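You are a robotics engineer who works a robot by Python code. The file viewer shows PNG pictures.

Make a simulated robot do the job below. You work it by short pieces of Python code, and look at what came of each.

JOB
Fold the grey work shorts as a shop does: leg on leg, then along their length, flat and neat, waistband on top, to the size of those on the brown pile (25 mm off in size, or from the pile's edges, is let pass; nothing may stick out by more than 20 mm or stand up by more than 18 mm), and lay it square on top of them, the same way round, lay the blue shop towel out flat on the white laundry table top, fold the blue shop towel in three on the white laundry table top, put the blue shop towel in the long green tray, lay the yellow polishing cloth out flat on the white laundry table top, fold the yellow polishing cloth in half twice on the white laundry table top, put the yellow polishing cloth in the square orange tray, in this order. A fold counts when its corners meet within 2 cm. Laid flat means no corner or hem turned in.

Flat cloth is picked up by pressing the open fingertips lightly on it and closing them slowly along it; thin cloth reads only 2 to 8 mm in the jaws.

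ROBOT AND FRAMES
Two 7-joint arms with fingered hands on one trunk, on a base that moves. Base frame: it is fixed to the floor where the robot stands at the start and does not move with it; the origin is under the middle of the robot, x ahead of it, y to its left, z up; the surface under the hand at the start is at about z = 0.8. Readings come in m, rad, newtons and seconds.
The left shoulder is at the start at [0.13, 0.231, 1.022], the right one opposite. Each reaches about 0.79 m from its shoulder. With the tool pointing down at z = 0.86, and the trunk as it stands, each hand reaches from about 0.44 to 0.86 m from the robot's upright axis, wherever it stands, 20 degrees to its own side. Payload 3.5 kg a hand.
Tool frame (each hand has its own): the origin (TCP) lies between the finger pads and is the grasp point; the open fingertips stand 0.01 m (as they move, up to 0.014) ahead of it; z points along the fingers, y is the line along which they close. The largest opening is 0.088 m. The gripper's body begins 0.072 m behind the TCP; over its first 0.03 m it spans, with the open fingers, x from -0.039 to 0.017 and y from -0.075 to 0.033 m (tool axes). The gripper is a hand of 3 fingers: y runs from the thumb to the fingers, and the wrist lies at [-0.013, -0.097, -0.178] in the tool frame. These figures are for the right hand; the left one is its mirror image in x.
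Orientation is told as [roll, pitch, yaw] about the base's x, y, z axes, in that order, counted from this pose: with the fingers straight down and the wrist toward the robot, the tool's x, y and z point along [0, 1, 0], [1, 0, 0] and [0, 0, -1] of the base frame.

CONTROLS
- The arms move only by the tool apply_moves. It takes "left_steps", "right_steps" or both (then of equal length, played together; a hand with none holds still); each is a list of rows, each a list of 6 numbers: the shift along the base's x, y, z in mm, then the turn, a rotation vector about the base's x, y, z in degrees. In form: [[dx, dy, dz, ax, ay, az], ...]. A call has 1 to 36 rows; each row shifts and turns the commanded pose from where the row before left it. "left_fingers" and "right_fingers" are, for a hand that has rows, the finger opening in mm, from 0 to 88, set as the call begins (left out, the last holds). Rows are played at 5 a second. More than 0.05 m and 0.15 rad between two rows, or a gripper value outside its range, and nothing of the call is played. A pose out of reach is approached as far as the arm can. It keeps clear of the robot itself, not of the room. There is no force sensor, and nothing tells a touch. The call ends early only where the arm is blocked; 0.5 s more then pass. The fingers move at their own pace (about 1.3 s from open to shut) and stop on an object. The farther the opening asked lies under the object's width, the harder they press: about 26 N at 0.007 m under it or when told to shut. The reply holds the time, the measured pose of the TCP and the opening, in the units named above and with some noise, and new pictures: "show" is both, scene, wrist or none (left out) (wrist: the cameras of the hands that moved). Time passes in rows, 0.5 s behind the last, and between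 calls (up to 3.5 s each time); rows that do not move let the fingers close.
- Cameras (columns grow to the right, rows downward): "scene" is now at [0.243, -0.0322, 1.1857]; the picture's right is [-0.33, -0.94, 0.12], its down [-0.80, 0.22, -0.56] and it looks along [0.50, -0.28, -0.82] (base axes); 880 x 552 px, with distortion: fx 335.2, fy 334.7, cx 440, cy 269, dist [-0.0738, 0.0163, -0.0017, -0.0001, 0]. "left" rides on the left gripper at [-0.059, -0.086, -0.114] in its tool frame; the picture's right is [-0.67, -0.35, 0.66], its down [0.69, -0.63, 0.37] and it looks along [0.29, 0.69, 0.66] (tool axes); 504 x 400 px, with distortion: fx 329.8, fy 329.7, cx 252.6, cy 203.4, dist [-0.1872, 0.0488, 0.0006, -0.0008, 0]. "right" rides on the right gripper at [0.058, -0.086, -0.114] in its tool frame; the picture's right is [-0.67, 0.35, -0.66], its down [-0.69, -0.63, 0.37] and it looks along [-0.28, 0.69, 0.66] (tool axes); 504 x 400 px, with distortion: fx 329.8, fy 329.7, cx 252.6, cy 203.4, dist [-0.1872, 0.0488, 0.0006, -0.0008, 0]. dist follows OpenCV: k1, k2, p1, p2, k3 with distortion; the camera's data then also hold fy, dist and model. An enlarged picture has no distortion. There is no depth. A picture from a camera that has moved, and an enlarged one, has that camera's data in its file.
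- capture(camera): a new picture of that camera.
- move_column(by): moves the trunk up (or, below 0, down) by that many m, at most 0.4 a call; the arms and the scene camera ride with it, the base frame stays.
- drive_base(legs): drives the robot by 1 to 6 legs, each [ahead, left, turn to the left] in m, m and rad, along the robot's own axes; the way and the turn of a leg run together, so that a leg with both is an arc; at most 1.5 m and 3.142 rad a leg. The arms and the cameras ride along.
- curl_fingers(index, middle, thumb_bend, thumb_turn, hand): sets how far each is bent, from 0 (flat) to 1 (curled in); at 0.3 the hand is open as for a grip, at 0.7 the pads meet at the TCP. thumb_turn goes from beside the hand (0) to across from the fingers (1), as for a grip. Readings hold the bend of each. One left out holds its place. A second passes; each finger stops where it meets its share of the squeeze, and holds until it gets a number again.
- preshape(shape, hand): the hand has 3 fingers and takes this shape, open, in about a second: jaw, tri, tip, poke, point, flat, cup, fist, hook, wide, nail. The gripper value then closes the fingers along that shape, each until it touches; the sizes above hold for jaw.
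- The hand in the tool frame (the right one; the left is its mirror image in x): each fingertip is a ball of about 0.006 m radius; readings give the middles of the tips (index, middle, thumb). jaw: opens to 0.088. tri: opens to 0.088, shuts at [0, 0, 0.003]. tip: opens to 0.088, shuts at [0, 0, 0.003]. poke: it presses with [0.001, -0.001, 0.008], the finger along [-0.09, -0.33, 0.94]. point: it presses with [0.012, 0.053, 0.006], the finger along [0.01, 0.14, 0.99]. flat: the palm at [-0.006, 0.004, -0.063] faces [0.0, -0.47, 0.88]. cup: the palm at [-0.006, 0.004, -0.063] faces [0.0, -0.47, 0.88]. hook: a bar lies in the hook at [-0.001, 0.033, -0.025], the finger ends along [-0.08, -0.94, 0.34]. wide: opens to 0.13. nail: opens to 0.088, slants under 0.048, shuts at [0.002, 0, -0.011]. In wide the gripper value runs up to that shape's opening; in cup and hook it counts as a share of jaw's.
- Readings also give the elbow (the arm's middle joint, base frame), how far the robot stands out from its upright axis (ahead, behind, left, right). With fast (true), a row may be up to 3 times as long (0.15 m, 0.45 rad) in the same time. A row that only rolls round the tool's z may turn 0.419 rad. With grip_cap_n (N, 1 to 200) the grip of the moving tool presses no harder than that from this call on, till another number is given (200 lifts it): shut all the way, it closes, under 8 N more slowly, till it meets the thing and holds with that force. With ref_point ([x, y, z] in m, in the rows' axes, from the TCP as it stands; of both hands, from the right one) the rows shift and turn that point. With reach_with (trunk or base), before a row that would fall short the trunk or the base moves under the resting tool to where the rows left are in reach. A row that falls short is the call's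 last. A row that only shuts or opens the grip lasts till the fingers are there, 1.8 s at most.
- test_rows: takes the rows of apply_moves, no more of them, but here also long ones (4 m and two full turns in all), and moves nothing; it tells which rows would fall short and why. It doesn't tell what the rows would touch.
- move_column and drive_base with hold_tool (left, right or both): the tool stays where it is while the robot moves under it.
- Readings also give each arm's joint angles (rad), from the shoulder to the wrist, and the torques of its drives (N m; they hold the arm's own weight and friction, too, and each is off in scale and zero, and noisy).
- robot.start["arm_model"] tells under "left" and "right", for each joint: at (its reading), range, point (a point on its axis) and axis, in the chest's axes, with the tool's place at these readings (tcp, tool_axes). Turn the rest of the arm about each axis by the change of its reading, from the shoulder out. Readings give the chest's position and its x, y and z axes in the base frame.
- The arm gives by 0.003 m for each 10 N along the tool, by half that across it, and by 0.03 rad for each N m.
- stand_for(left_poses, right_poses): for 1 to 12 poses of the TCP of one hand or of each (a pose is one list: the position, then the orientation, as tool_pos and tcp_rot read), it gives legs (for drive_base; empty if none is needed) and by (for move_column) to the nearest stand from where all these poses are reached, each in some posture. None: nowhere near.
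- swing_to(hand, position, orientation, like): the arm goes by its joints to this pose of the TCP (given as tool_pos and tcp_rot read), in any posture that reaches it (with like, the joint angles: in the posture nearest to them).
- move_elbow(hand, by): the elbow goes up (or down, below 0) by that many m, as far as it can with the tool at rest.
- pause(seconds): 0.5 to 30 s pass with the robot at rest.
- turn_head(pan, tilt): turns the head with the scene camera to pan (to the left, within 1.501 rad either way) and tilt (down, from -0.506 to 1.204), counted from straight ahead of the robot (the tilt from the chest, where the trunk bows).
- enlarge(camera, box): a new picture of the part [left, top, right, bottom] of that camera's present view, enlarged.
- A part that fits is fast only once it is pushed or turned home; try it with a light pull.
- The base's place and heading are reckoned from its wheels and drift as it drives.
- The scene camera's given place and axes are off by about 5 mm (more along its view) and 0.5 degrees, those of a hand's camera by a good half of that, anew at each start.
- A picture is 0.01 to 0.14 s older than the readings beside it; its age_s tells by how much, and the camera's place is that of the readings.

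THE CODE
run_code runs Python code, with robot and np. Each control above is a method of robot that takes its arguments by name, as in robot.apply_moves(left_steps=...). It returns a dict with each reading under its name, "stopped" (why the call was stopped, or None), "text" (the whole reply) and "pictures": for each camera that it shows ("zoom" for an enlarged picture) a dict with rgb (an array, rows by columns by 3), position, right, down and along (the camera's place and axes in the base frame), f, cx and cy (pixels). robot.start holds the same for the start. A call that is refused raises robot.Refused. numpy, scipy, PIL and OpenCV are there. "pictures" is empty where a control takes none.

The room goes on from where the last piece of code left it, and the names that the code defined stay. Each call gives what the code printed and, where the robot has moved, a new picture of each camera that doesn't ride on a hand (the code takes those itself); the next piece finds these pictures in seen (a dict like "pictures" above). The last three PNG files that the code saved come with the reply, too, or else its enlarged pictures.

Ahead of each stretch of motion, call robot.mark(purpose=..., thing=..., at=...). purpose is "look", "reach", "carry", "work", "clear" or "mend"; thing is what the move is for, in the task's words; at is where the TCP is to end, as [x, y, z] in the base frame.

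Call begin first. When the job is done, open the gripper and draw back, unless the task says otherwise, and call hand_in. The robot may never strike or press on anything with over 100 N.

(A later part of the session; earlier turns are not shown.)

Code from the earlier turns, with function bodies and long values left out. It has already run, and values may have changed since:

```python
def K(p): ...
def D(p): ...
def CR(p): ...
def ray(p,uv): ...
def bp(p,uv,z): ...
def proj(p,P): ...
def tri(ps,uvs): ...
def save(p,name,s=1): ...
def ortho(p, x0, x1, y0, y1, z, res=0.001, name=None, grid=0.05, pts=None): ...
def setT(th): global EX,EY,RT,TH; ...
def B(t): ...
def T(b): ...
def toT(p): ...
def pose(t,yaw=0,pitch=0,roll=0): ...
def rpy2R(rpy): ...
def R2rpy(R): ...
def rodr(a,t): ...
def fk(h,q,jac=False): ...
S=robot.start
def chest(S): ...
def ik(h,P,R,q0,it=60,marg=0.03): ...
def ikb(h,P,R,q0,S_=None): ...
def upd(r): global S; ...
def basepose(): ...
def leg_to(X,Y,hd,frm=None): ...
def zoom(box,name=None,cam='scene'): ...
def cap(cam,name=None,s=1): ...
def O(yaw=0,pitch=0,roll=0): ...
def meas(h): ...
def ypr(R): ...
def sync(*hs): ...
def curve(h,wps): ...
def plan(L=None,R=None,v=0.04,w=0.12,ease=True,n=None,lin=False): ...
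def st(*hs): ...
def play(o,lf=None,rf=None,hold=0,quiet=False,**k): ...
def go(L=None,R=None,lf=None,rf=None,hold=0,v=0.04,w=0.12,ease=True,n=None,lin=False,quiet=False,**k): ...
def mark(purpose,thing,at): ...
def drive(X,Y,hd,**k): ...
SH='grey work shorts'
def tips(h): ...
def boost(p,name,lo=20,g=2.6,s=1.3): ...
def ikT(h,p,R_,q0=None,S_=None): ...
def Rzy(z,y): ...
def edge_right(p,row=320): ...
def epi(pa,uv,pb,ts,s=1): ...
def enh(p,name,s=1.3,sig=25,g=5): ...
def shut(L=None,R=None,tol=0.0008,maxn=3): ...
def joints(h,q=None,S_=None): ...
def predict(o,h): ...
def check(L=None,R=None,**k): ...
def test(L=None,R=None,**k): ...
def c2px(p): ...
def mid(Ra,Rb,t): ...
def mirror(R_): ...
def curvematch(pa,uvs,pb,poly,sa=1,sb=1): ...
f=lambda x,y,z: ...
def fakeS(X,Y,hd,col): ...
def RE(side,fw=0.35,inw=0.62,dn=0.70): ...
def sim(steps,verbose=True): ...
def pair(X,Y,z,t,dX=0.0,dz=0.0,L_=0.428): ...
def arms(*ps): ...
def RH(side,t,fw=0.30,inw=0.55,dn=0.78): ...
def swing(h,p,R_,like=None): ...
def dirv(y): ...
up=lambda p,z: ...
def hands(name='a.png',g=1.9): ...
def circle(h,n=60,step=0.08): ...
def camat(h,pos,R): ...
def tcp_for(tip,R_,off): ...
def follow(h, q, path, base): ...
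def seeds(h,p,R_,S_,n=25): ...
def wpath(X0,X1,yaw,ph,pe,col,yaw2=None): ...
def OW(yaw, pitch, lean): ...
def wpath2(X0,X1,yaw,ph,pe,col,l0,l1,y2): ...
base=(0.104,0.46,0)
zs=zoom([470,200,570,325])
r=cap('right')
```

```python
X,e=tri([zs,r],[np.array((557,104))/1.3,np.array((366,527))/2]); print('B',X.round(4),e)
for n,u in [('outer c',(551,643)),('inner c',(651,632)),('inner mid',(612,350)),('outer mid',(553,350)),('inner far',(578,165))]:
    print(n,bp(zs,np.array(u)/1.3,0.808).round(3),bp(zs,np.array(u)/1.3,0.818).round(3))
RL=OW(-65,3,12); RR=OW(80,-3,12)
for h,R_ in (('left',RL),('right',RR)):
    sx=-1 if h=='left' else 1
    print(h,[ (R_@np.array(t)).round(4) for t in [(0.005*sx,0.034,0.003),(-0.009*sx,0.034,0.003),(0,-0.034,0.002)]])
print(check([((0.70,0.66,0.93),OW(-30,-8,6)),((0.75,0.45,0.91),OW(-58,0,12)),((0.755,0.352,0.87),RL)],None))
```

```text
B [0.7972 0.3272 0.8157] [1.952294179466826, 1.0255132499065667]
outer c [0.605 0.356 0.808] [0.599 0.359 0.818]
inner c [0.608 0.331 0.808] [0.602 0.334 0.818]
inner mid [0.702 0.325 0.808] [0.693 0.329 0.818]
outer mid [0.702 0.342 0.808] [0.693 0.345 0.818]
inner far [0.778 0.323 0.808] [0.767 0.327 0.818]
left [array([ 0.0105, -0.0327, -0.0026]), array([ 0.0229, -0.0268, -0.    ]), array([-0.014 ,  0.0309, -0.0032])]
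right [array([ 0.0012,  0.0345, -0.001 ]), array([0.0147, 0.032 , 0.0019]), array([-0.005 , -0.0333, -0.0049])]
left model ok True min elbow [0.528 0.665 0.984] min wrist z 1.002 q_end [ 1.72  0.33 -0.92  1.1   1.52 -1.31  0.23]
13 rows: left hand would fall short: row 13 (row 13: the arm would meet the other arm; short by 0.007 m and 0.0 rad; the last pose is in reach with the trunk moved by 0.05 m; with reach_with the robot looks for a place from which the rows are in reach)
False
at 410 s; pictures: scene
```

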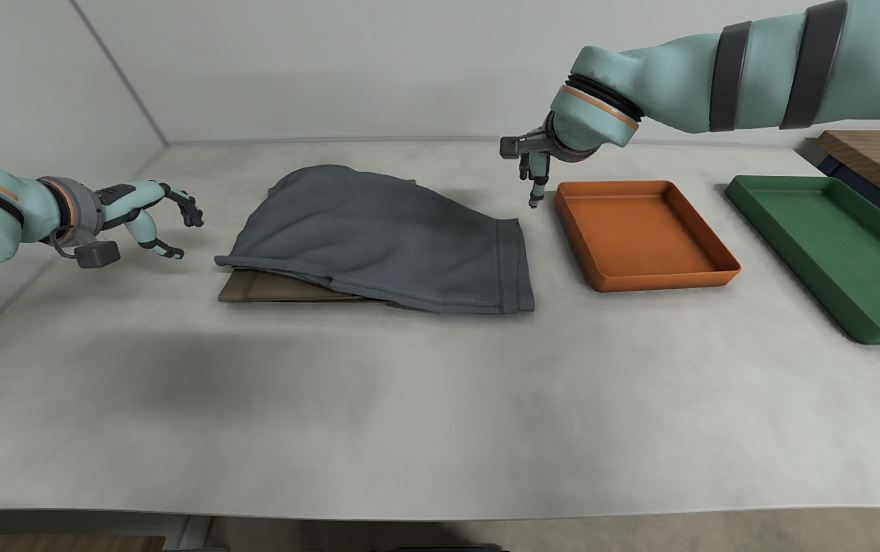

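```python
RR=OW(80,-3,12); RL=OW(-65,8,12)
pR=np.array([0.62,0.345,0.93])
qg,ok=ikT('right',pR,RR,[1.6,1.32,-1.3,2.18,1.59,-0.71,0.0]); print(ok,qg.round(2))
def handpts(h,q,S_=None):
    cp,cR=chest(S_ or S); P,Rt=fk(h,q); sx=1 if h=='right' else -1
    loc=np.array([(0,0.05,0.008),(0,-0.05,0.008),(0.058*sx,-0.086,-0.114),(0,0.06,-0.06),(-0.013*sx,-0.097,-0.178)])
    return T(cp+(P+loc@Rt.T)@cR.T)
q0=np.array(S['right_joint angles'])
for t in np.linspace(0,1,9):
    q=q0+(qg-q0)*t; H=handpts('right',q); print(round(t,2),H[:2].mean(0).round(3),'minz',H[:,2].min().round(3),'elbow',joints('right',q)[3].round(2))
```

```text
True [ 1.81  1.39 -1.25  2.05  2.15 -0.95 -0.18]
0.0 [0.753 0.333 0.907] minz 0.904 elbow [0.47 0.12 1.19]
0.12 [0.697 0.417 0.908] minz 0.892 elbow [0.47 0.1  1.17]
0.25 [0.673 0.478 0.963] minz 0.929 elbow [0.46 0.09 1.16]
0.38 [0.69  0.493 1.031] minz 0.963 elbow [0.46 0.07 1.14]
0.5 [0.731 0.465 1.069] minz 0.988 elbow [0.46 0.06 1.13]
0.62 [0.764 0.416 1.058] minz 1.004 elbow [0.45 0.04 1.12]
0.75 [0.761 0.371 1.008] minz 0.993 elbow [0.44 0.03 1.11]
0.88 [0.711 0.349 0.951] minz 0.95 elbow [0.43 0.01 1.1 ]
1.0 [0.622 0.345 0.922] minz 0.918 elbow [0.42 0.   1.09]
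at 410 s; pictures: none, as the robot has not moved
```

```python
mark('reach',SH,pR)
swing('right',pR,RR,like=[1.6,1.32,-1.25,2.1,1.9,-0.85,-0.1])
L=[((0.71,0.64,0.93),OW(-30,-6,6)),((0.758,0.43,0.90),OW(-58,3,12)),((0.762,0.345,0.855),RL),((0.762,0.336,0.828),RL)]
R=[((0.62,0.345,0.915),RR),((0.622,0.346,0.885),RR),((0.625,0.347,0.85),RR),((0.625,0.347,0.828),RR)]
print(check(L,R,v=[0.045,0.045,0.03,0.015]))
```

```text
right at [0.6204 0.3442 0.9299] ypr [ 80.5  -5.  -11.8] err [ 0.4 -0.8 -0.1] w 0.0471 q [ 1.74  1.39 -1.13  2.06  2.13 -1.01 -0.12]
elbow [ 0.4177 -0.0031  1.0807]
left model ok True min elbow [0.52  0.624 0.978] min wrist z 0.965 q_end [ 1.74  0.2  -0.94  0.87  1.49 -1.3   0.16]
right model ok True min elbow [0.429 0.    1.029] min wrist z 0.956 q_end [ 1.53  1.3  -1.21  2.05  1.85 -0.81 -0.2 ]
15 rows: every row is in reach
True
at 414 s; pictures: scene
```

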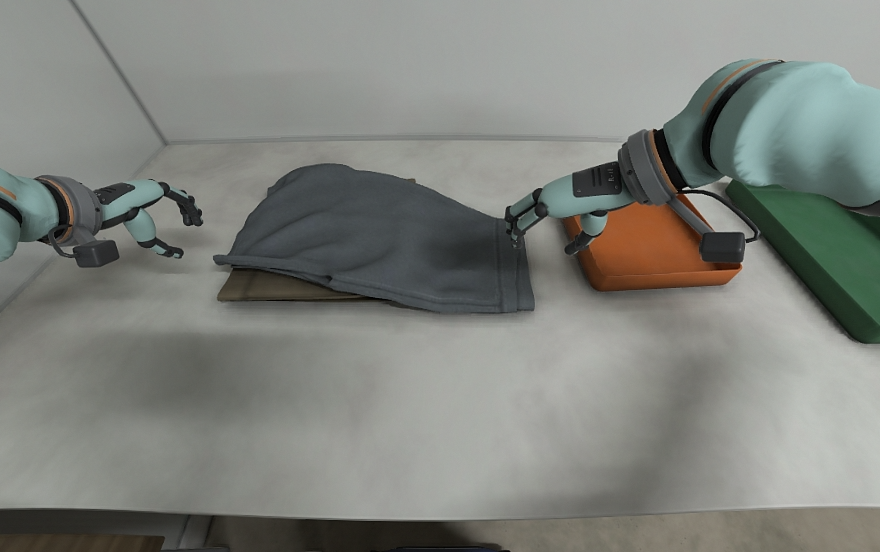

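```python
def hull(h,p,R_):
    sx=1 if h=='right' else -1; pts=[]
    for x in np.linspace(-0.039,0.017,5):
        for y,z in [(0.033,-0.072),(0.02,-0.087),(0.005,-0.102),(-0.03,-0.13),(-0.075,-0.072),(-0.02,-0.08)]: pts.append((x*sx,y,z))
    for x in (-0.024,0,0.02):
        for y,z in [(0.05,0),(0.062,-0.03),(0.05,-0.055),(-0.05,0),(-0.055,-0.04)]: pts.append((x*sx,y,z))
    pts=np.array(pts)
    u=np.array([[a,b,c] for a in (-1,0,1) for b in (-1,0,1) for c in (-1,0,1) if (a,b,c)!=(0,0,0)],float); u/=np.linalg.norm(u,axis=1)[:,None]
    pts=np.vstack([pts,np.array([0.058*sx,-0.086,-0.114])+0.026*u,np.array([-0.013*sx,-0.097,-0.178])+0.052*u,np.array([-0.013*sx,-0.065,-0.135])+0.04*u])
    return np.array(p)+pts@R_.T
def gap(pl,Rl,pr,Rr):
    a=hull('left',pl,Rl);b=hull('right',pr,Rr); return np.linalg.norm(a[:,None]-b[None],axis=2).min()
pl=np.array([0.766,0.336,0.81]); pr=np.array([0.622,0.347,0.811])
for yl,pl_,ll in [(-65,8,12),(-65,3,8),(-72,3,8),(-75,3,4),(-70,3,0),(-80,3,8)]:
    Rl=OW(yl,pl_,ll); q,ok=ikT('left',pl,Rl,[1.74,0.2,-0.94,0.87,1.49,-1.3,0.16])
    print(yl,pl_,ll,ok,q[3].round(2),[round(gap(pl,Rl,pr,OW(80,-3,lr)),3) for lr in (12,20,25)])
```

```text
-65 8 12 True 0.83 [np.float64(0.003), np.float64(0.009), np.float64(0.016)]
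-65 3 8 True 0.84 [np.float64(0.008), np.float64(0.014), np.float64(0.019)]
-72 3 8 True 0.75 [np.float64(0.017), np.float64(0.026), np.float64(0.028)]
-75 3 4 True 0.54 [np.float64(0.029), np.float64(0.037), np.float64(0.042)]
-70 3 0 True 0.43 [np.float64(0.03), np.float64(0.037), np.float64(0.042)]
-80 3 8 True 0.62 [np.float64(0.029), np.float64(0.036), np.float64(0.041)]
at 414 s; pictures: none, as the robot has not moved
```

```python
RL=OW(-80,3,8); RR=OW(80,-3,20)
for a,b in [(OW(-50,-20,30),OW(75,-35,30)),(OW(-65,-15,20),OW(78,-25,22)),(OW(-60,-15,15),OW(75,-10,20)),(OW(-55,-20,15),OW(75,-10,20))]:
    print(round(gap((0.78,0.76,1),a,(0.636,0.765,1),b),3))
L=[((0.72,0.64,0.93),OW(-35,-6,4)),((0.765,0.44,0.90),OW(-72,0,8)),((0.768,0.348,0.86),RL),((0.768,0.337,0.83),RL)]
R=[((0.62,0.345,0.91),OW(80,-3,16)),((0.621,0.346,0.875),RR),((0.623,0.347,0.848),RR),((0.623,0.347,0.83),RR)]
vv=[0.045,0.045,0.03,0.015]
if check(L,R,v=vv):
    mark('reach',SH,(0.768,0.337,0.81))
    go(L,R,v=vv,lf=52,rf=62)
    print(tips('left'),tips('right'))
    l=cap('left');r=cap('right')
    boost({'rgb':np.hstack([l['rgb'],r['rgb']])},'a.png',5,1.8,1.5)
```

```text
0.002
0.012
0.01
0.009
left model ok True min elbow [0.516 0.787 0.985] min wrist z 0.966 q_end [ 1.78  0.13 -0.84  0.61  1.75 -1.33 -0.35]
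right model ok True min elbow [ 0.419 -0.008  1.029] min wrist z 0.953 q_end [ 1.49  1.34 -1.21  2.15  1.58 -0.73 -0.09]
17 rows: every row is in reach
left at [0.7663 0.3346 0.8307] ypr [-79.7   1.3   8.2] err [-1.7 -2.4  0.7] w 0.0492 q [ 1.75  0.17 -0.84  0.73  1.72 -1.34 -0.27]
right at [0.6243 0.347  0.8329] ypr [ 81.7  -6.4 -19.4] err [1.3 0.  2.9] w 0.0631 q [ 1.49  1.34 -1.18  2.17  1.59 -0.75 -0.08]
[[0.7671 0.303  0.8266]
 [0.7818 0.3048 0.8284]
 [0.7598 0.3661 0.8303]] [[0.6263 0.3848 0.8322]
 [0.6389 0.3817 0.8354]
 [0.6201 0.3106 0.826 ]]
at 418 s; pictures: scene, a.png
```

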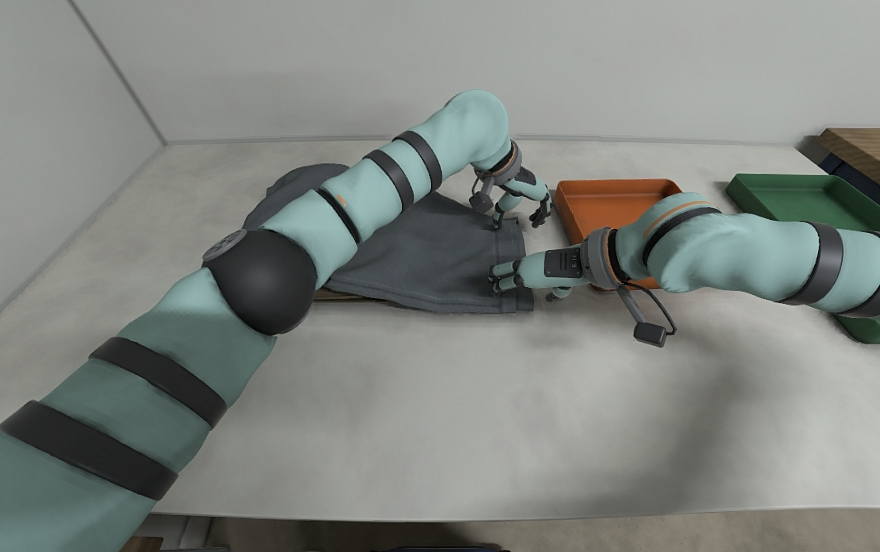

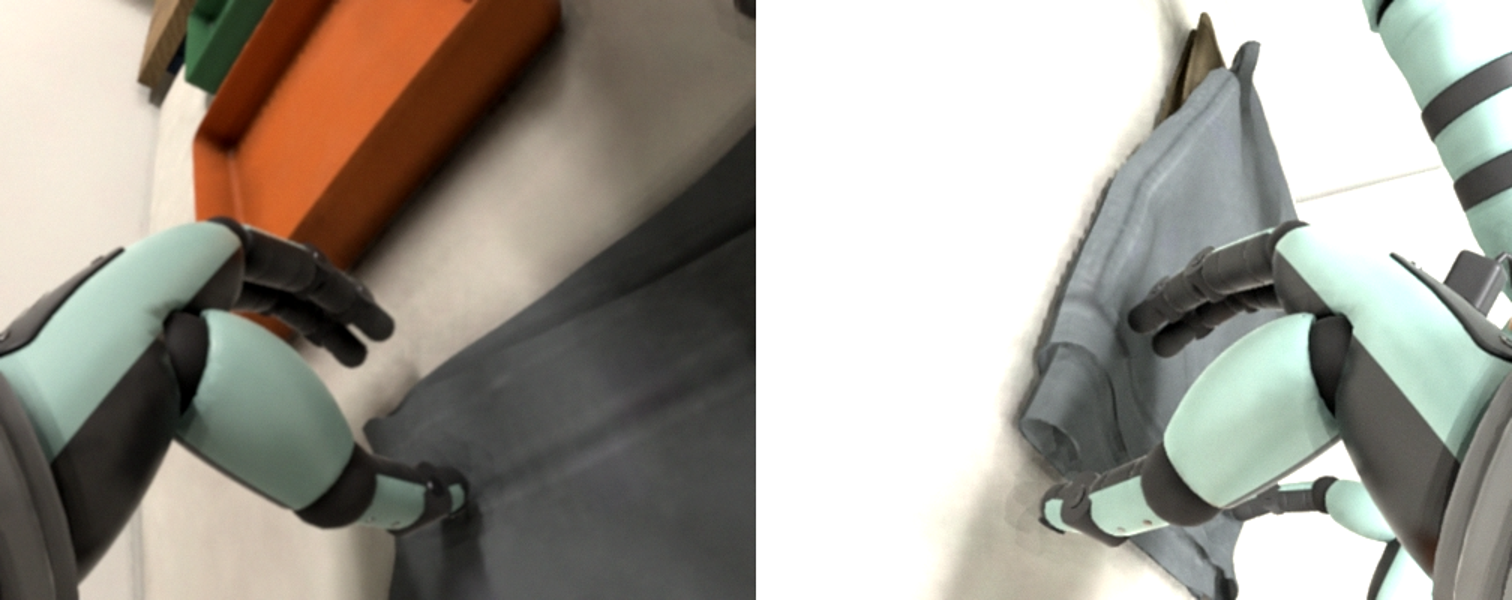

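```python
a=zoom([200,200,380,400],None,'left');b=zoom([150,190,340,400],None,'right')
boost(a,'z.png',5,2.4,2);boost(b,'z2.png',5,1.6,2)
```

```text
at 418 s; pictures: z.png, z2.png
```

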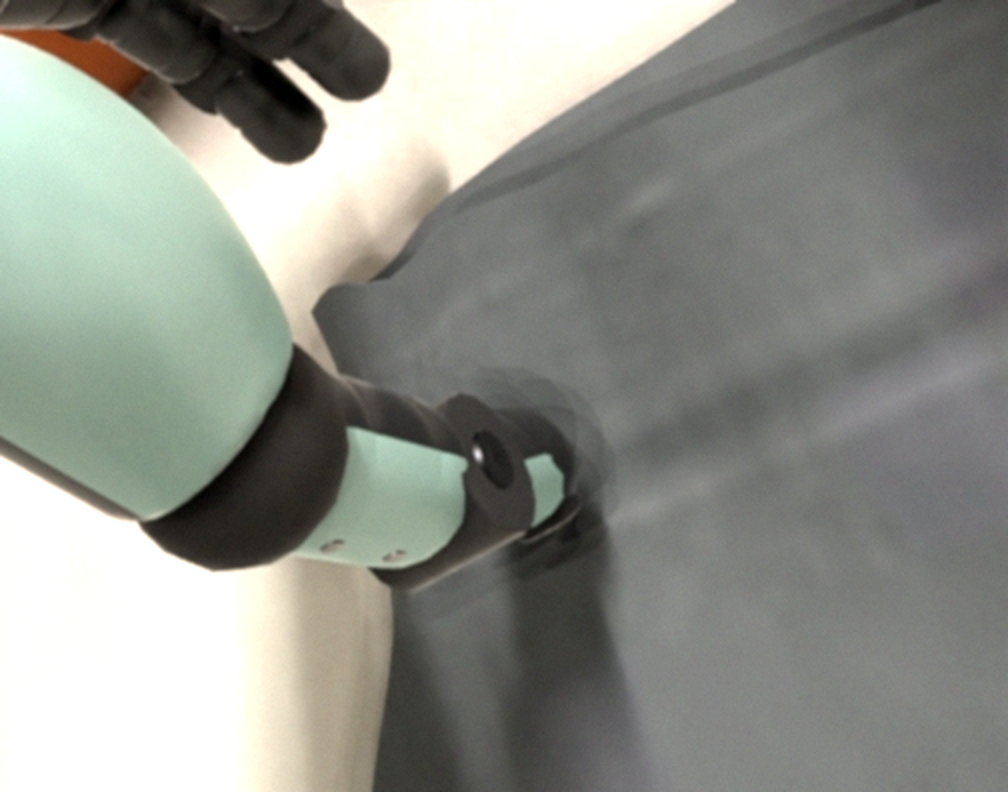

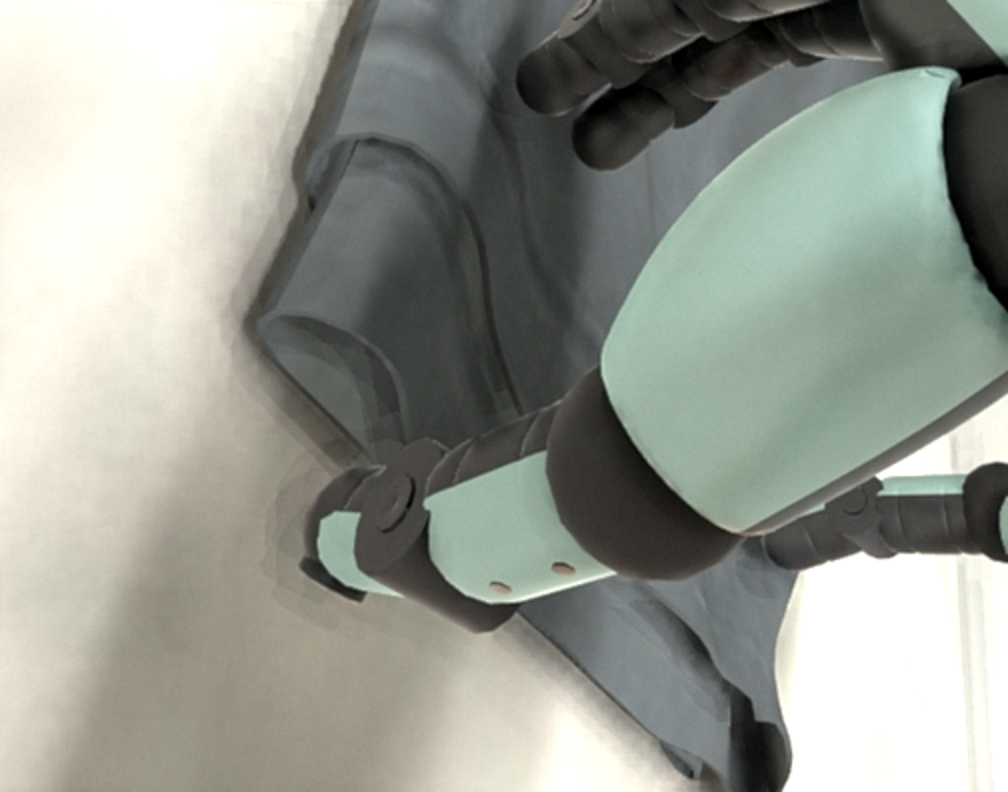

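```python
print('A',bp(b,np.array((692,778))/2,0.803).round(3),'inner corner',bp(b,np.array((258,322))/2,0.804).round(3),'outer low',bp(b,np.array((310,207))/2,0.803).round(3))
```

```text
A [0.777 0.324 0.803] inner corner [0.614 0.335 0.804] outer low [0.616 0.355 0.803]
at 418 s; pictures: none, as the robot has not moved
```

```python
L=[((0.765,0.339,0.8095),RL)]; R=[((0.628,0.347,0.8105),RR)]
mark('reach',SH,(0.765,0.339,0.81))
go(L,R,v=0.008)
print(tips('left'),tips('right'))
shut(L=1,R=1)
a=zoom([180,170,400,390],None,'left');b=zoom([120,170,340,390],None,'right')
boost(a,'z.png',5,2.4,2);boost(b,'z2.png',5,1.6,2)
zs=zoom([440,170,620,330]); boost(zs,'z3.png',15,2.2,1.3)
```

```text
left at [0.7609 0.3385 0.8127] ypr [-79.7   1.4   8.1] err [-4.1 -0.5  3.2] w 0.0493 q [ 1.71  0.18 -0.86  0.76  1.7  -1.32 -0.27]
right at [0.6279 0.3469 0.8132] ypr [ 81.7  -6.2 -19.5] err [-0.1 -0.1  2.7] w 0.0631 q [ 1.45  1.31 -1.2   2.14  1.55 -0.72 -0.09]
[[0.7617 0.3069 0.8085]
 [0.7764 0.3086 0.8103]
 [0.7563 0.3705 0.8119]] [[0.6299 0.3847 0.8125]
 [0.6425 0.3816 0.8157]
 [0.6234 0.3096 0.8076]]
left at [0.7621 0.3387 0.8144] ypr [-79.6   1.8   8.3] err [-2.9 -0.3  4.9] w 0.0002 q [ 1.71  0.18 -0.86  0.76  1.7  -1.32 -0.26]
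right at [0.6293 0.3473 0.8133] ypr [ 81.8  -6.5 -20.1] err [1.3 0.3 2.8] w 0.0025 q [ 1.45  1.31 -1.19  2.14  1.53 -0.72 -0.09]
[[[-0.003, -0.004, 0.0013], [0.0087, -0.0039, 0.0019], [0.0008, -0.0188, 0.0021]], [[0.0044, 0.021, 0.0038], [-0.0097, 0.0042, 0.0059], [0.0003, -0.0074, 0.0036]]]
at 423 s; pictures: scene, z.png, z2.png, z3.png
```

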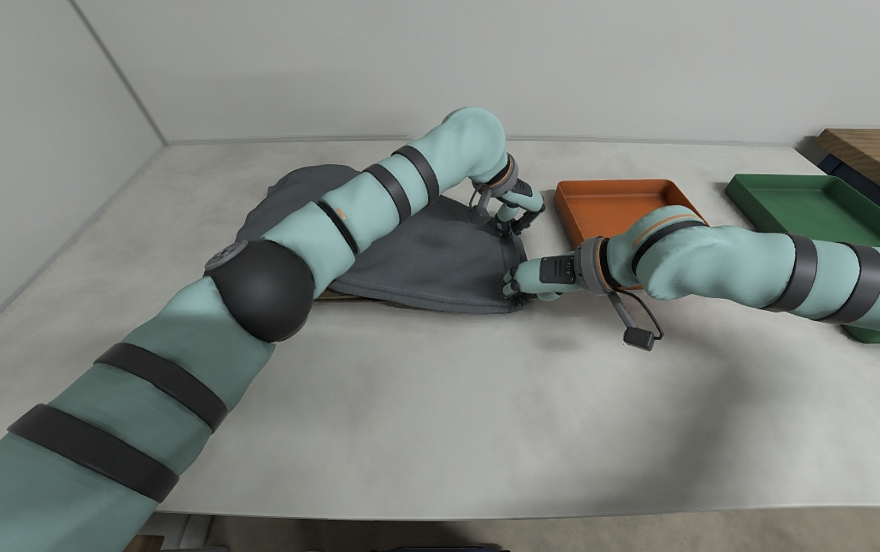

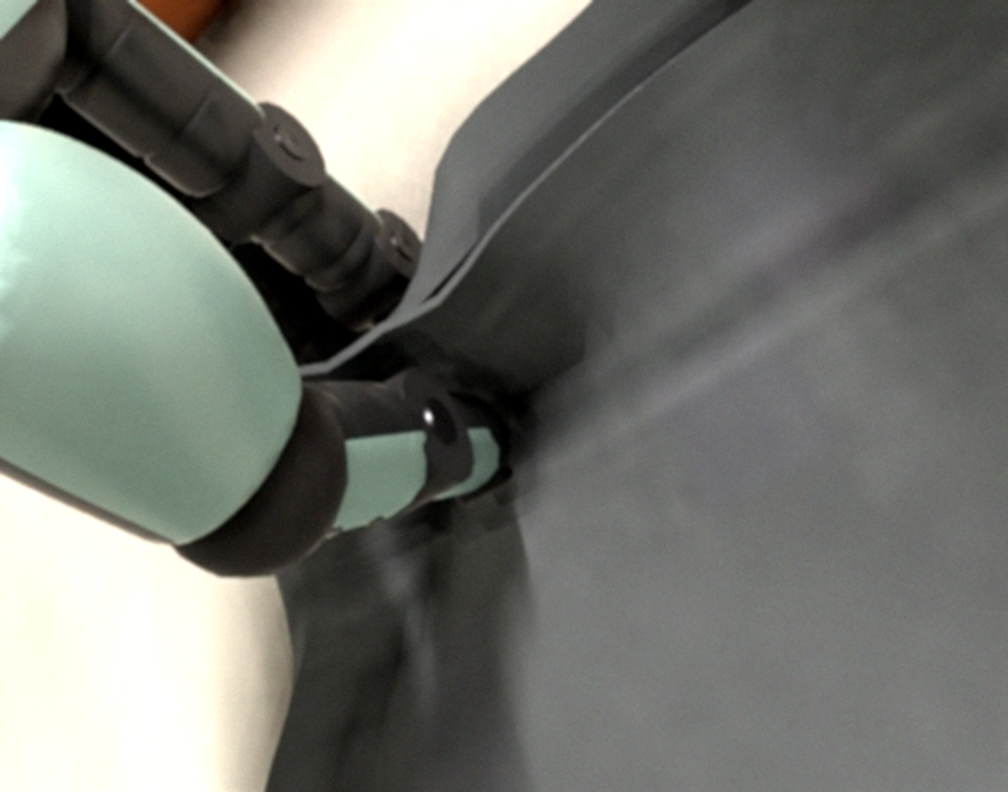

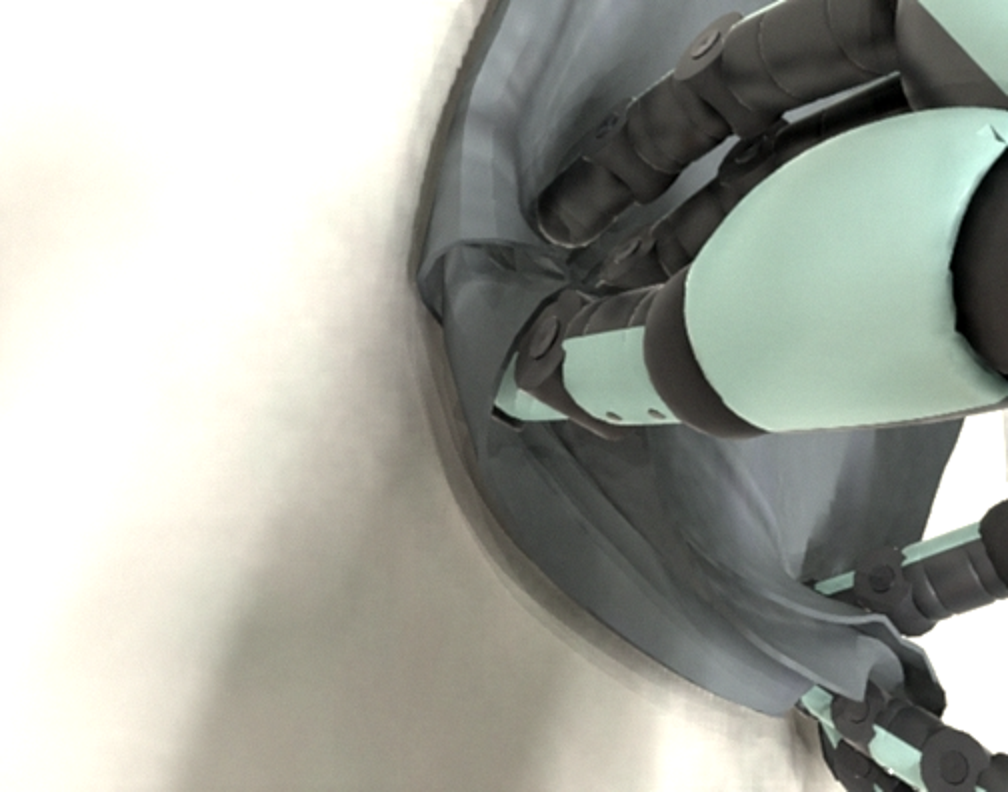

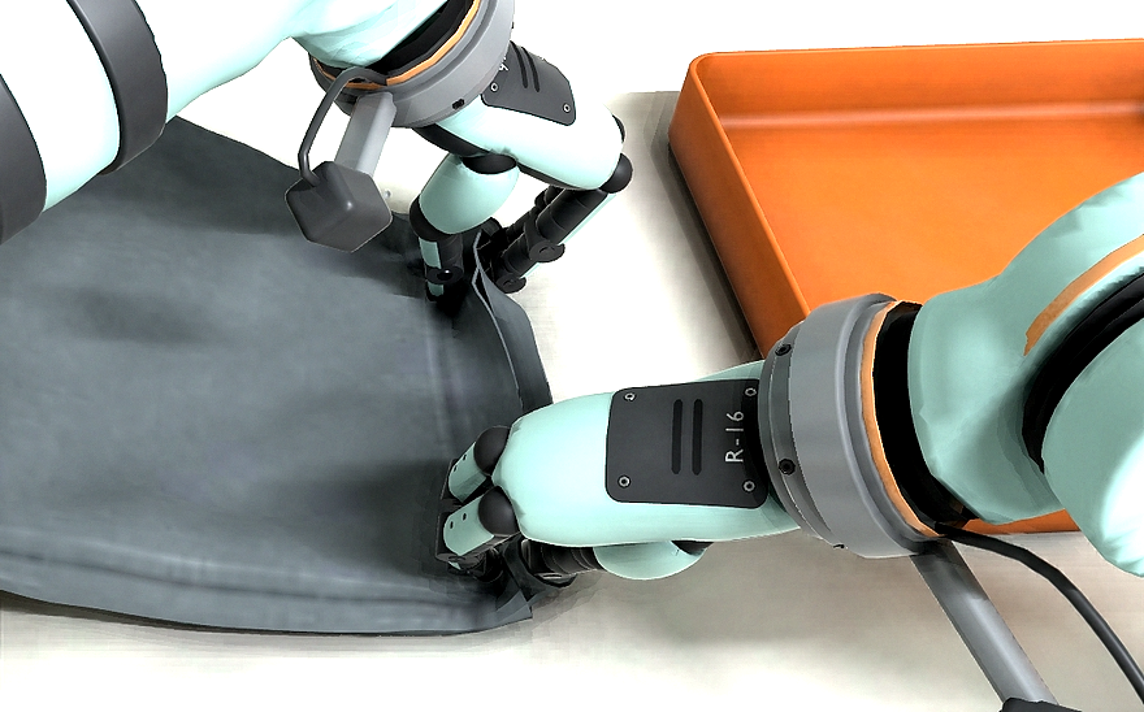

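```python
L=[((0.765,0.343,0.85),RL),((0.768,0.36,0.915),OW(-80,-5,8))]; R=[((0.628,0.349,0.85),RR),((0.63,0.364,0.915),OW(80,-10,20))]
if check(L,R,v=0.02):
    mark('carry',SH,(0.768,0.36,0.915))
    go(L,R,v=0.02)
    print(S['left_fingertips'],S['right_fingertips'])
a=zoom([180,170,400,390],None,'left');b=zoom([120,170,340,390],None,'right')
boost(a,'z.png',5,2.4,2);boost(b,'z2.png',5,1.6,2)
zs=zoom([400,130,620,330]); boost(zs,'z3.png',15,2.2,1.3)
```

```text
left model ok True min elbow [0.516 0.61  0.972] min wrist z 0.946 q_end [ 1.78  0.3  -0.74  0.86  1.84 -1.42 -0.25]
right model ok True min elbow [ 0.423 -0.007  1.013] min wrist z 0.933 q_end [ 1.59  1.37 -1.09  2.11  1.89 -0.76 -0.22]
7 rows: every row is in reach
left at [0.7635 0.3588 0.9148] ypr [-80.5  -6.2   8.1] err [-4.5 -1.2 -0.2] w 0.0002 q [ 1.77  0.34 -0.77  0.96  1.84 -1.4  -0.18]
right at [0.6319 0.3641 0.9158] ypr [ 84.3 -12.8 -20.3] err [1.9 0.1 0.8] w 0.0002 q [ 1.59  1.37 -1.07  2.13  1.88 -0.77 -0.2 ]
[[-0.0048, -0.003, 0.0021], [0.0088, -0.0036, 0.0026], [0.0017, -0.0167, 0.0025]] [[0.0063, 0.0116, 0.0017], [-0.01, 0.003, 0.0051], [0.0011, 0.0008, 0.0016]]
at 425 s; pictures: scene, z.png, z2.png, z3.png
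```

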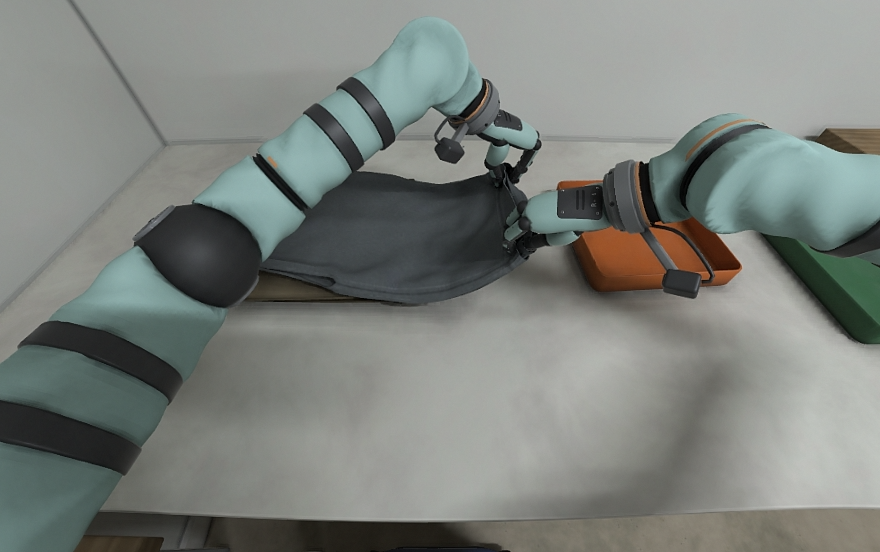

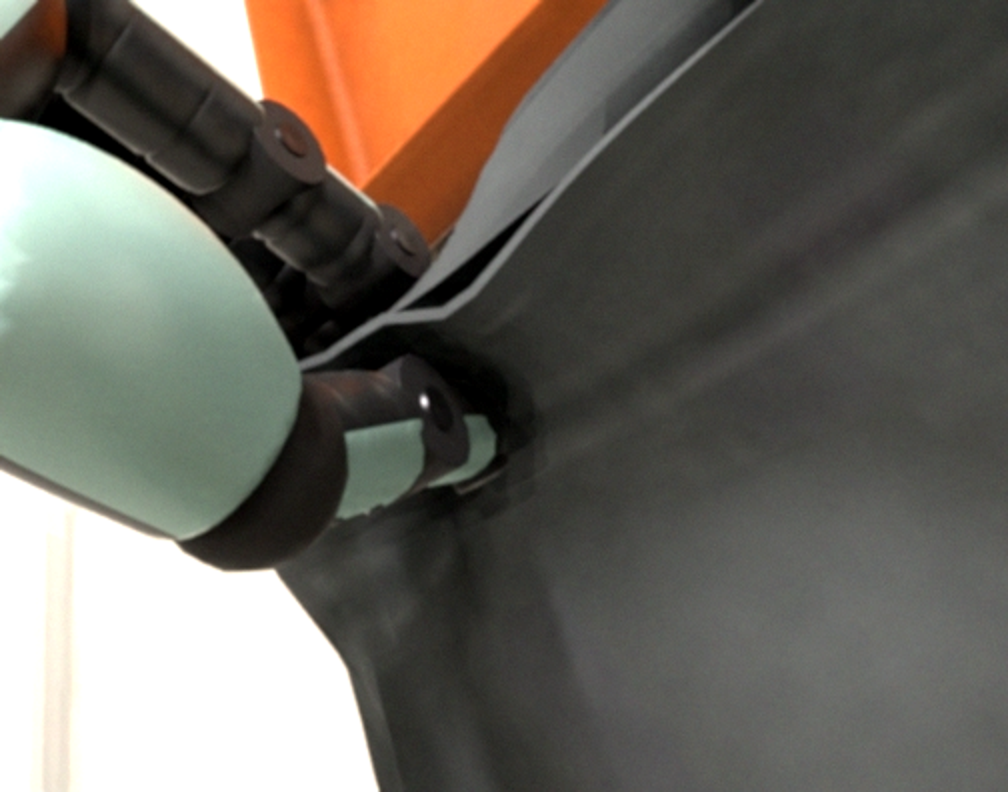

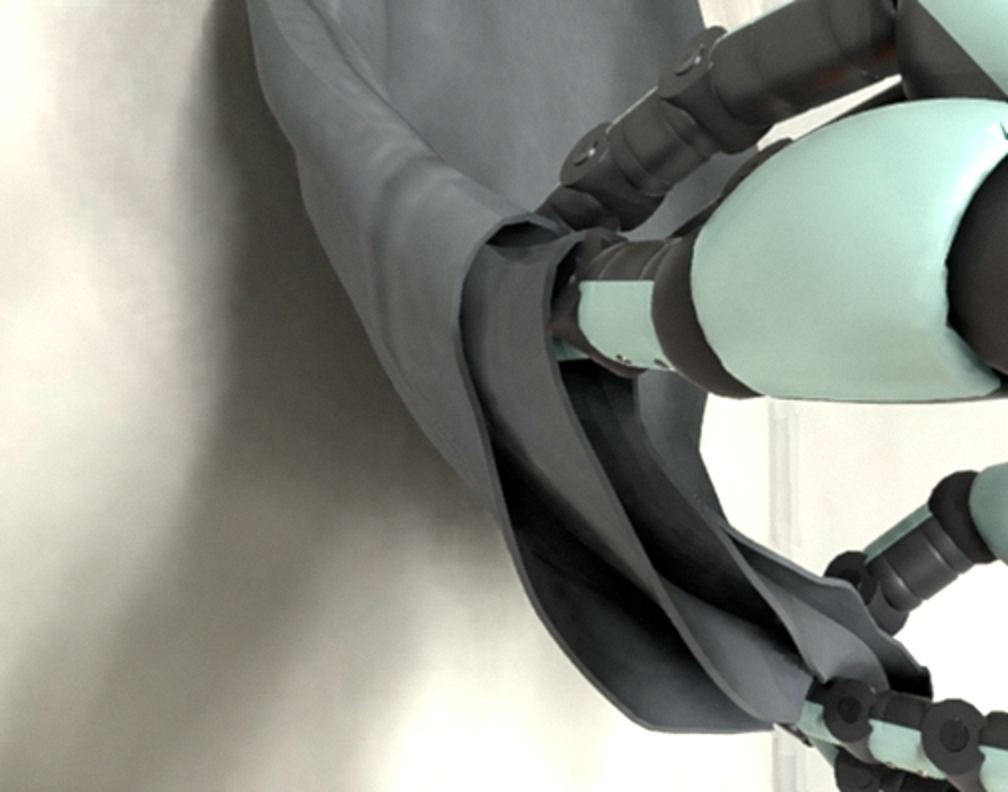

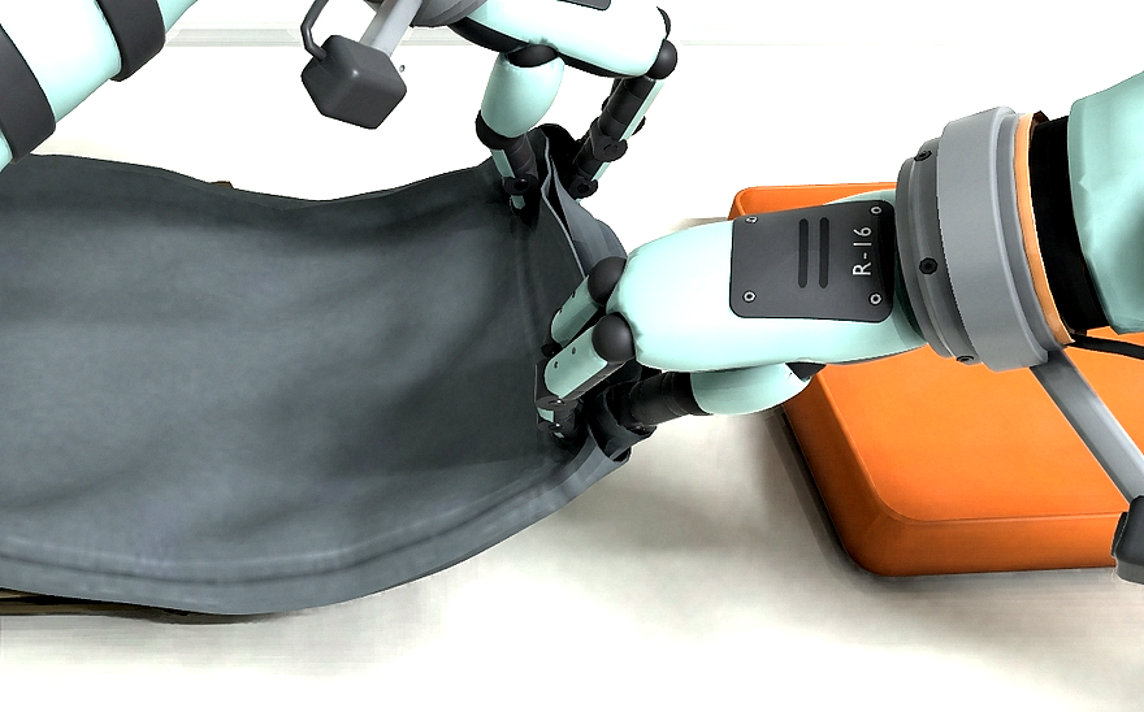

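```python
base=(0.104,0.46,0.2)
pl=np.array([0.778,0.755,1.30]); pr=np.array([0.641,0.757,1.30])
res=[]
for col in (0.12,0.165,0.22):
    S_=fakeS(*base,col); Ls=[];Rs=[]
    for y in (-80,-70,-60):
        for p_ in (0,-15,-30):
            for l_ in (10,20,30,40):
                q,ok=ikT('left',pl,OW(y,p_,l_),[1.5,1.12,-0.68,0.98,2.35,-1.06,-0.76],S_)
                if ok and q[3]>0.55: Ls.append(((y,p_,l_),q))
    for y in (80,90):
        for p_ in (-20,-35,-50):
            for l_ in (20,30,40):
                q,ok=ikT('right',pr,OW(y,p_,l_),[2.04,0.14,-1.13,0.83,1.97,-0.5,-0.4],S_)
                if ok and q[3]>0.55: Rs.append(((y,p_,l_),q))
    for a,qa in Ls:
        for b_,qb in Rs:
            g=gap(pl,OW(*a),pr,OW(*b_))
            if g>0.022:
                c=abs(a[0]+80)+0.5*abs(a[1])+abs(a[2]-8)+abs(b_[0]-80)+0.5*abs(b_[1])+abs(b_[2]-20)
                res.append((c,col,a,b_,round(g,3),qa.round(2),qb.round(2)))
res.sort(key=lambda x:x[0])
for x in res[:12]: print(x)
```

```text
(64.5, 0.12, (-60, -30, 20), (80, -35, 20), np.float64(0.022), array([ 1.75,  1.03, -0.64,  0.61,  2.62, -1.53, -0.74]), array([ 2.17,  0.09, -0.94,  0.6 ,  2.19, -0.8 , -0.53]))
(64.5, 0.165, (-60, -30, 20), (80, -35, 20), np.float64(0.022), array([ 1.59,  0.98, -0.63,  0.61,  2.63, -1.47, -0.86]), array([ 2.  ,  0.05, -0.94,  0.62,  2.18, -0.73, -0.63]))
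(67.0, 0.12, (-70, -15, 40), (80, -35, 20), np.float64(0.027), array([ 1.72,  1.08, -0.64,  0.8 ,  2.48, -1.47, -0.96]), array([ 2.17,  0.09, -0.94,  0.6 ,  2.19, -0.8 , -0.53]))
(67.0, 0.165, (-70, -15, 40), (80, -35, 20), np.float64(0.027), array([ 1.55,  1.03, -0.63,  0.81,  2.47, -1.39, -1.07]), array([ 2.  ,  0.05, -0.94,  0.62,  2.18, -0.73, -0.63]))
(72.0, 0.12, (-60, -30, 20), (80, -50, 20), np.float64(0.035), array([ 1.75,  1.03, -0.64,  0.61,  2.62, -1.53, -0.74]), array([ 1.96,  0.12, -0.79,  0.8 ,  2.17, -0.59, -0.78]))
(72.0, 0.165, (-60, -30, 20), (80, -50, 20), np.float64(0.035), array([ 1.59,  0.98, -0.63,  0.61,  2.63, -1.47, -0.86]), array([ 1.8 ,  0.05, -0.74,  0.76,  2.19, -0.6 , -0.94]))
(74.5, 0.12, (-70, -15, 40), (80, -50, 20), np.float64(0.036), array([ 1.72,  1.08, -0.64,  0.8 ,  2.48, -1.47, -0.96]), array([ 1.96,  0.12, -0.79,  0.8 ,  2.17, -0.59, -0.78]))
(74.5, 0.12, (-70, -30, 40), (80, -35, 20), np.float64(0.037), array([ 1.66,  1.01, -0.48,  0.64,  2.69, -1.57, -1.14]), array([ 2.17,  0.09, -0.94,  0.6 ,  2.19, -0.8 , -0.53]))
(74.5, 0.12, (-60, -30, 20), (80, -35, 30), np.float64(0.023), array([ 1.75,  1.03, -0.64,  0.61,  2.62, -1.53, -0.74]), array([ 2.14,  0.15, -1.  ,  0.77,  2.06, -0.66, -0.56]))
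(74.5, 0.12, (-60, -30, 30), (80, -35, 20), np.float64(0.035), array([ 1.6 ,  1.09, -0.55,  0.82,  2.6 , -1.34, -0.91]), array([ 2.17,  0.09, -0.94,  0.6 ,  2.19, -0.8 , -0.53]))
(74.5, 0.165, (-70, -15, 40), (80, -50, 20), np.float64(0.036), array([ 1.55,  1.03, -0.63,  0.81,  2.47, -1.39, -1.07]), array([ 1.8 ,  0.05, -0.74,  0.76,  2.19, -0.6 , -0.94]))
(74.5, 0.165, (-70, -30, 40), (80, -35, 20), np.float64(0.037), array([ 1.52,  0.95, -0.47,  0.6 ,  2.7 , -1.55, -1.26]), array([ 2.  ,  0.05, -0.94,  0.62,  2.18, -0.73, -0.63]))
at 425 s; pictures: none, as the robot has not moved
```

```python
L=[((0.774,0.46,1.05),OW(-72,-15,15)),((0.778,0.62,1.18),OW(-66,-24,24))]
R=[((0.636,0.463,1.05),OW(80,-25,22)),((0.64,0.622,1.18),OW(80,-38,25))]
print([round(gap(a[0],a[1],b_[0],b_[1]),3) for a,b_ in zip(L,R)], round(gap(pl,OW(-63,-25,28),pr,OW(80,-42,26)),3))
if check(L,R,v=0.03):
    mark('carry',SH,(0.778,0.62,1.30))
    go(L,R,v=0.03)
    print(S['left_fingertips'],S['right_fingertips'])
    l=cap('left');r=cap('right')
    boost({'rgb':np.hstack([l['rgb'],r['rgb']])},'a.png',5,1.8,1.5)
```

```text
[np.float64(0.026), np.float64(0.029)] 0.034
left model ok True min elbow [0.53  0.656 1.004] min wrist z 1.041 q_end [ 1.75  0.94 -0.34  1.2   2.13 -1.48 -0.31]
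right model ok True min elbow [ 0.418 -0.008  1.051] min wrist z 1.028 q_end [ 2.09  0.7  -0.96  1.52  1.86 -0.68 -0.1 ]
14 rows: every row is in reach
left at [0.776  0.6217 1.179 ] ypr [-78.3 -31.8  25.7] err [-2.   1.7 -1. ] w 0.0002 q [ 1.75  0.95 -0.32  1.22  2.13 -1.49 -0.28]
right at [0.6428 0.623  1.1807] ypr [ 99.7 -37.8 -31.5] err [2.8 1.  0.7] w 0.0002 q [ 2.12  0.7  -0.97  1.52  1.87 -0.68 -0.09]
[[-0.0048, -0.003, 0.0021], [0.0088, -0.0036, 0.0026], [0.0009, -0.0169, 0.0027]] [[0.0063, 0.0116, 0.0017], [-0.01, 0.0024, 0.0055], [0.0023, 0.0023, 0.002]]
at 429 s; pictures: scene, a.png
```

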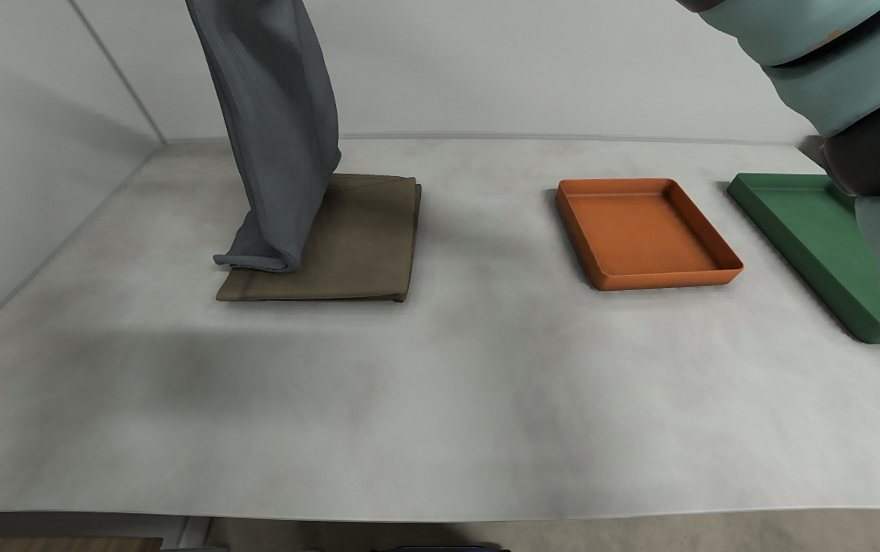

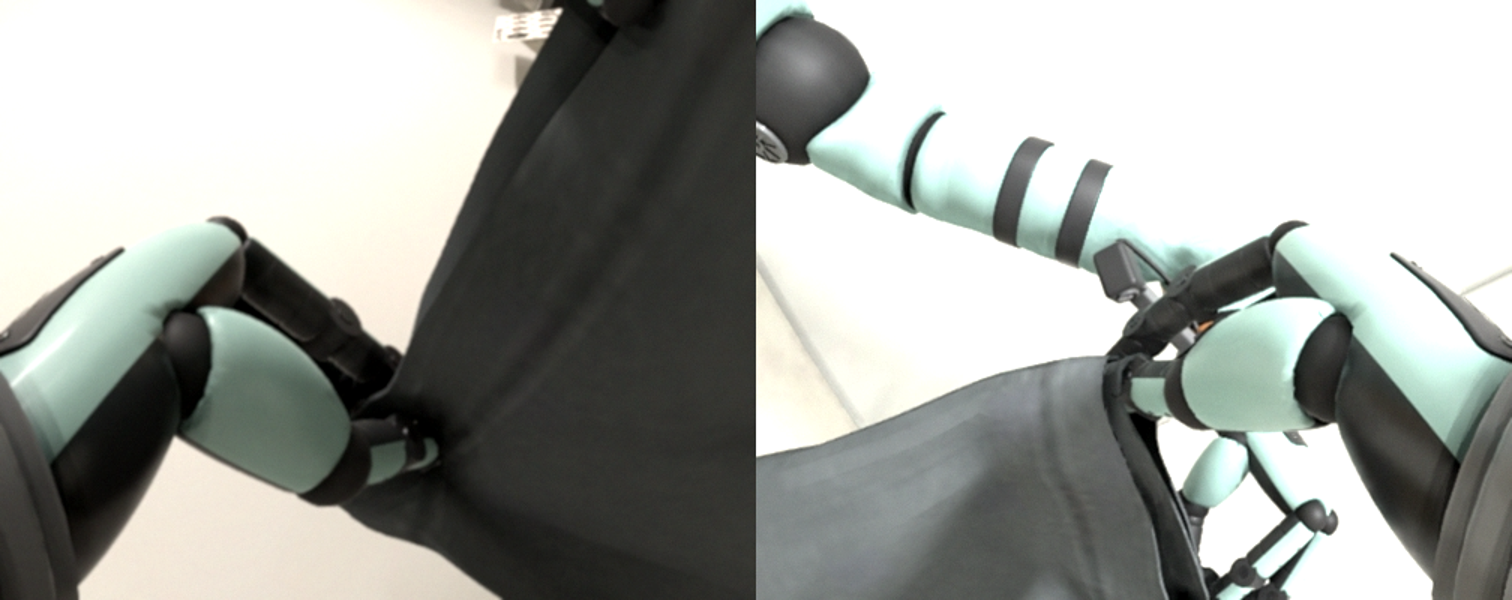

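```python
r=upd(robot.move_column(by=0.125)); print(r['stopped']); sync(); st()
print(S['left_fingertips'],S['right_fingertips'],S['trunk travel left (down, up)'])
zs=zoom([130,0,470,340]); boost(zs,'z.png',15,2.2,1.5)
l=cap('left');r=cap('right')
boost({'rgb':np.hstack([l['rgb'],r['rgb']])},'a.png',5,1.8,1.5)
```

```text
None
left at [0.7773 0.6212 1.302 ] ypr [-78.3 -31.7  25.5] err [0. 0. 0.] w 0.0002 q [ 1.62  0.73 -0.23  0.91  2.04 -1.55 -0.49]
right at [0.6435 0.6232 1.3033] ypr [100.  -38.  -31.9] err [0. 0. 0.] w 0.0002 q [ 1.74  0.43 -0.64  1.3   1.83 -0.93 -0.3 ]
[[-0.0048, -0.003, 0.0021], [0.0088, -0.0036, 0.0026], [0.0009, -0.0169, 0.0027]] [[0.0063, 0.0116, 0.0017], [-0.01, 0.0024, 0.0055], [0.0025, 0.0021, 0.0025]] [-0.233, 0.222]
at 433 s; pictures: scene, z.png, a.png
```

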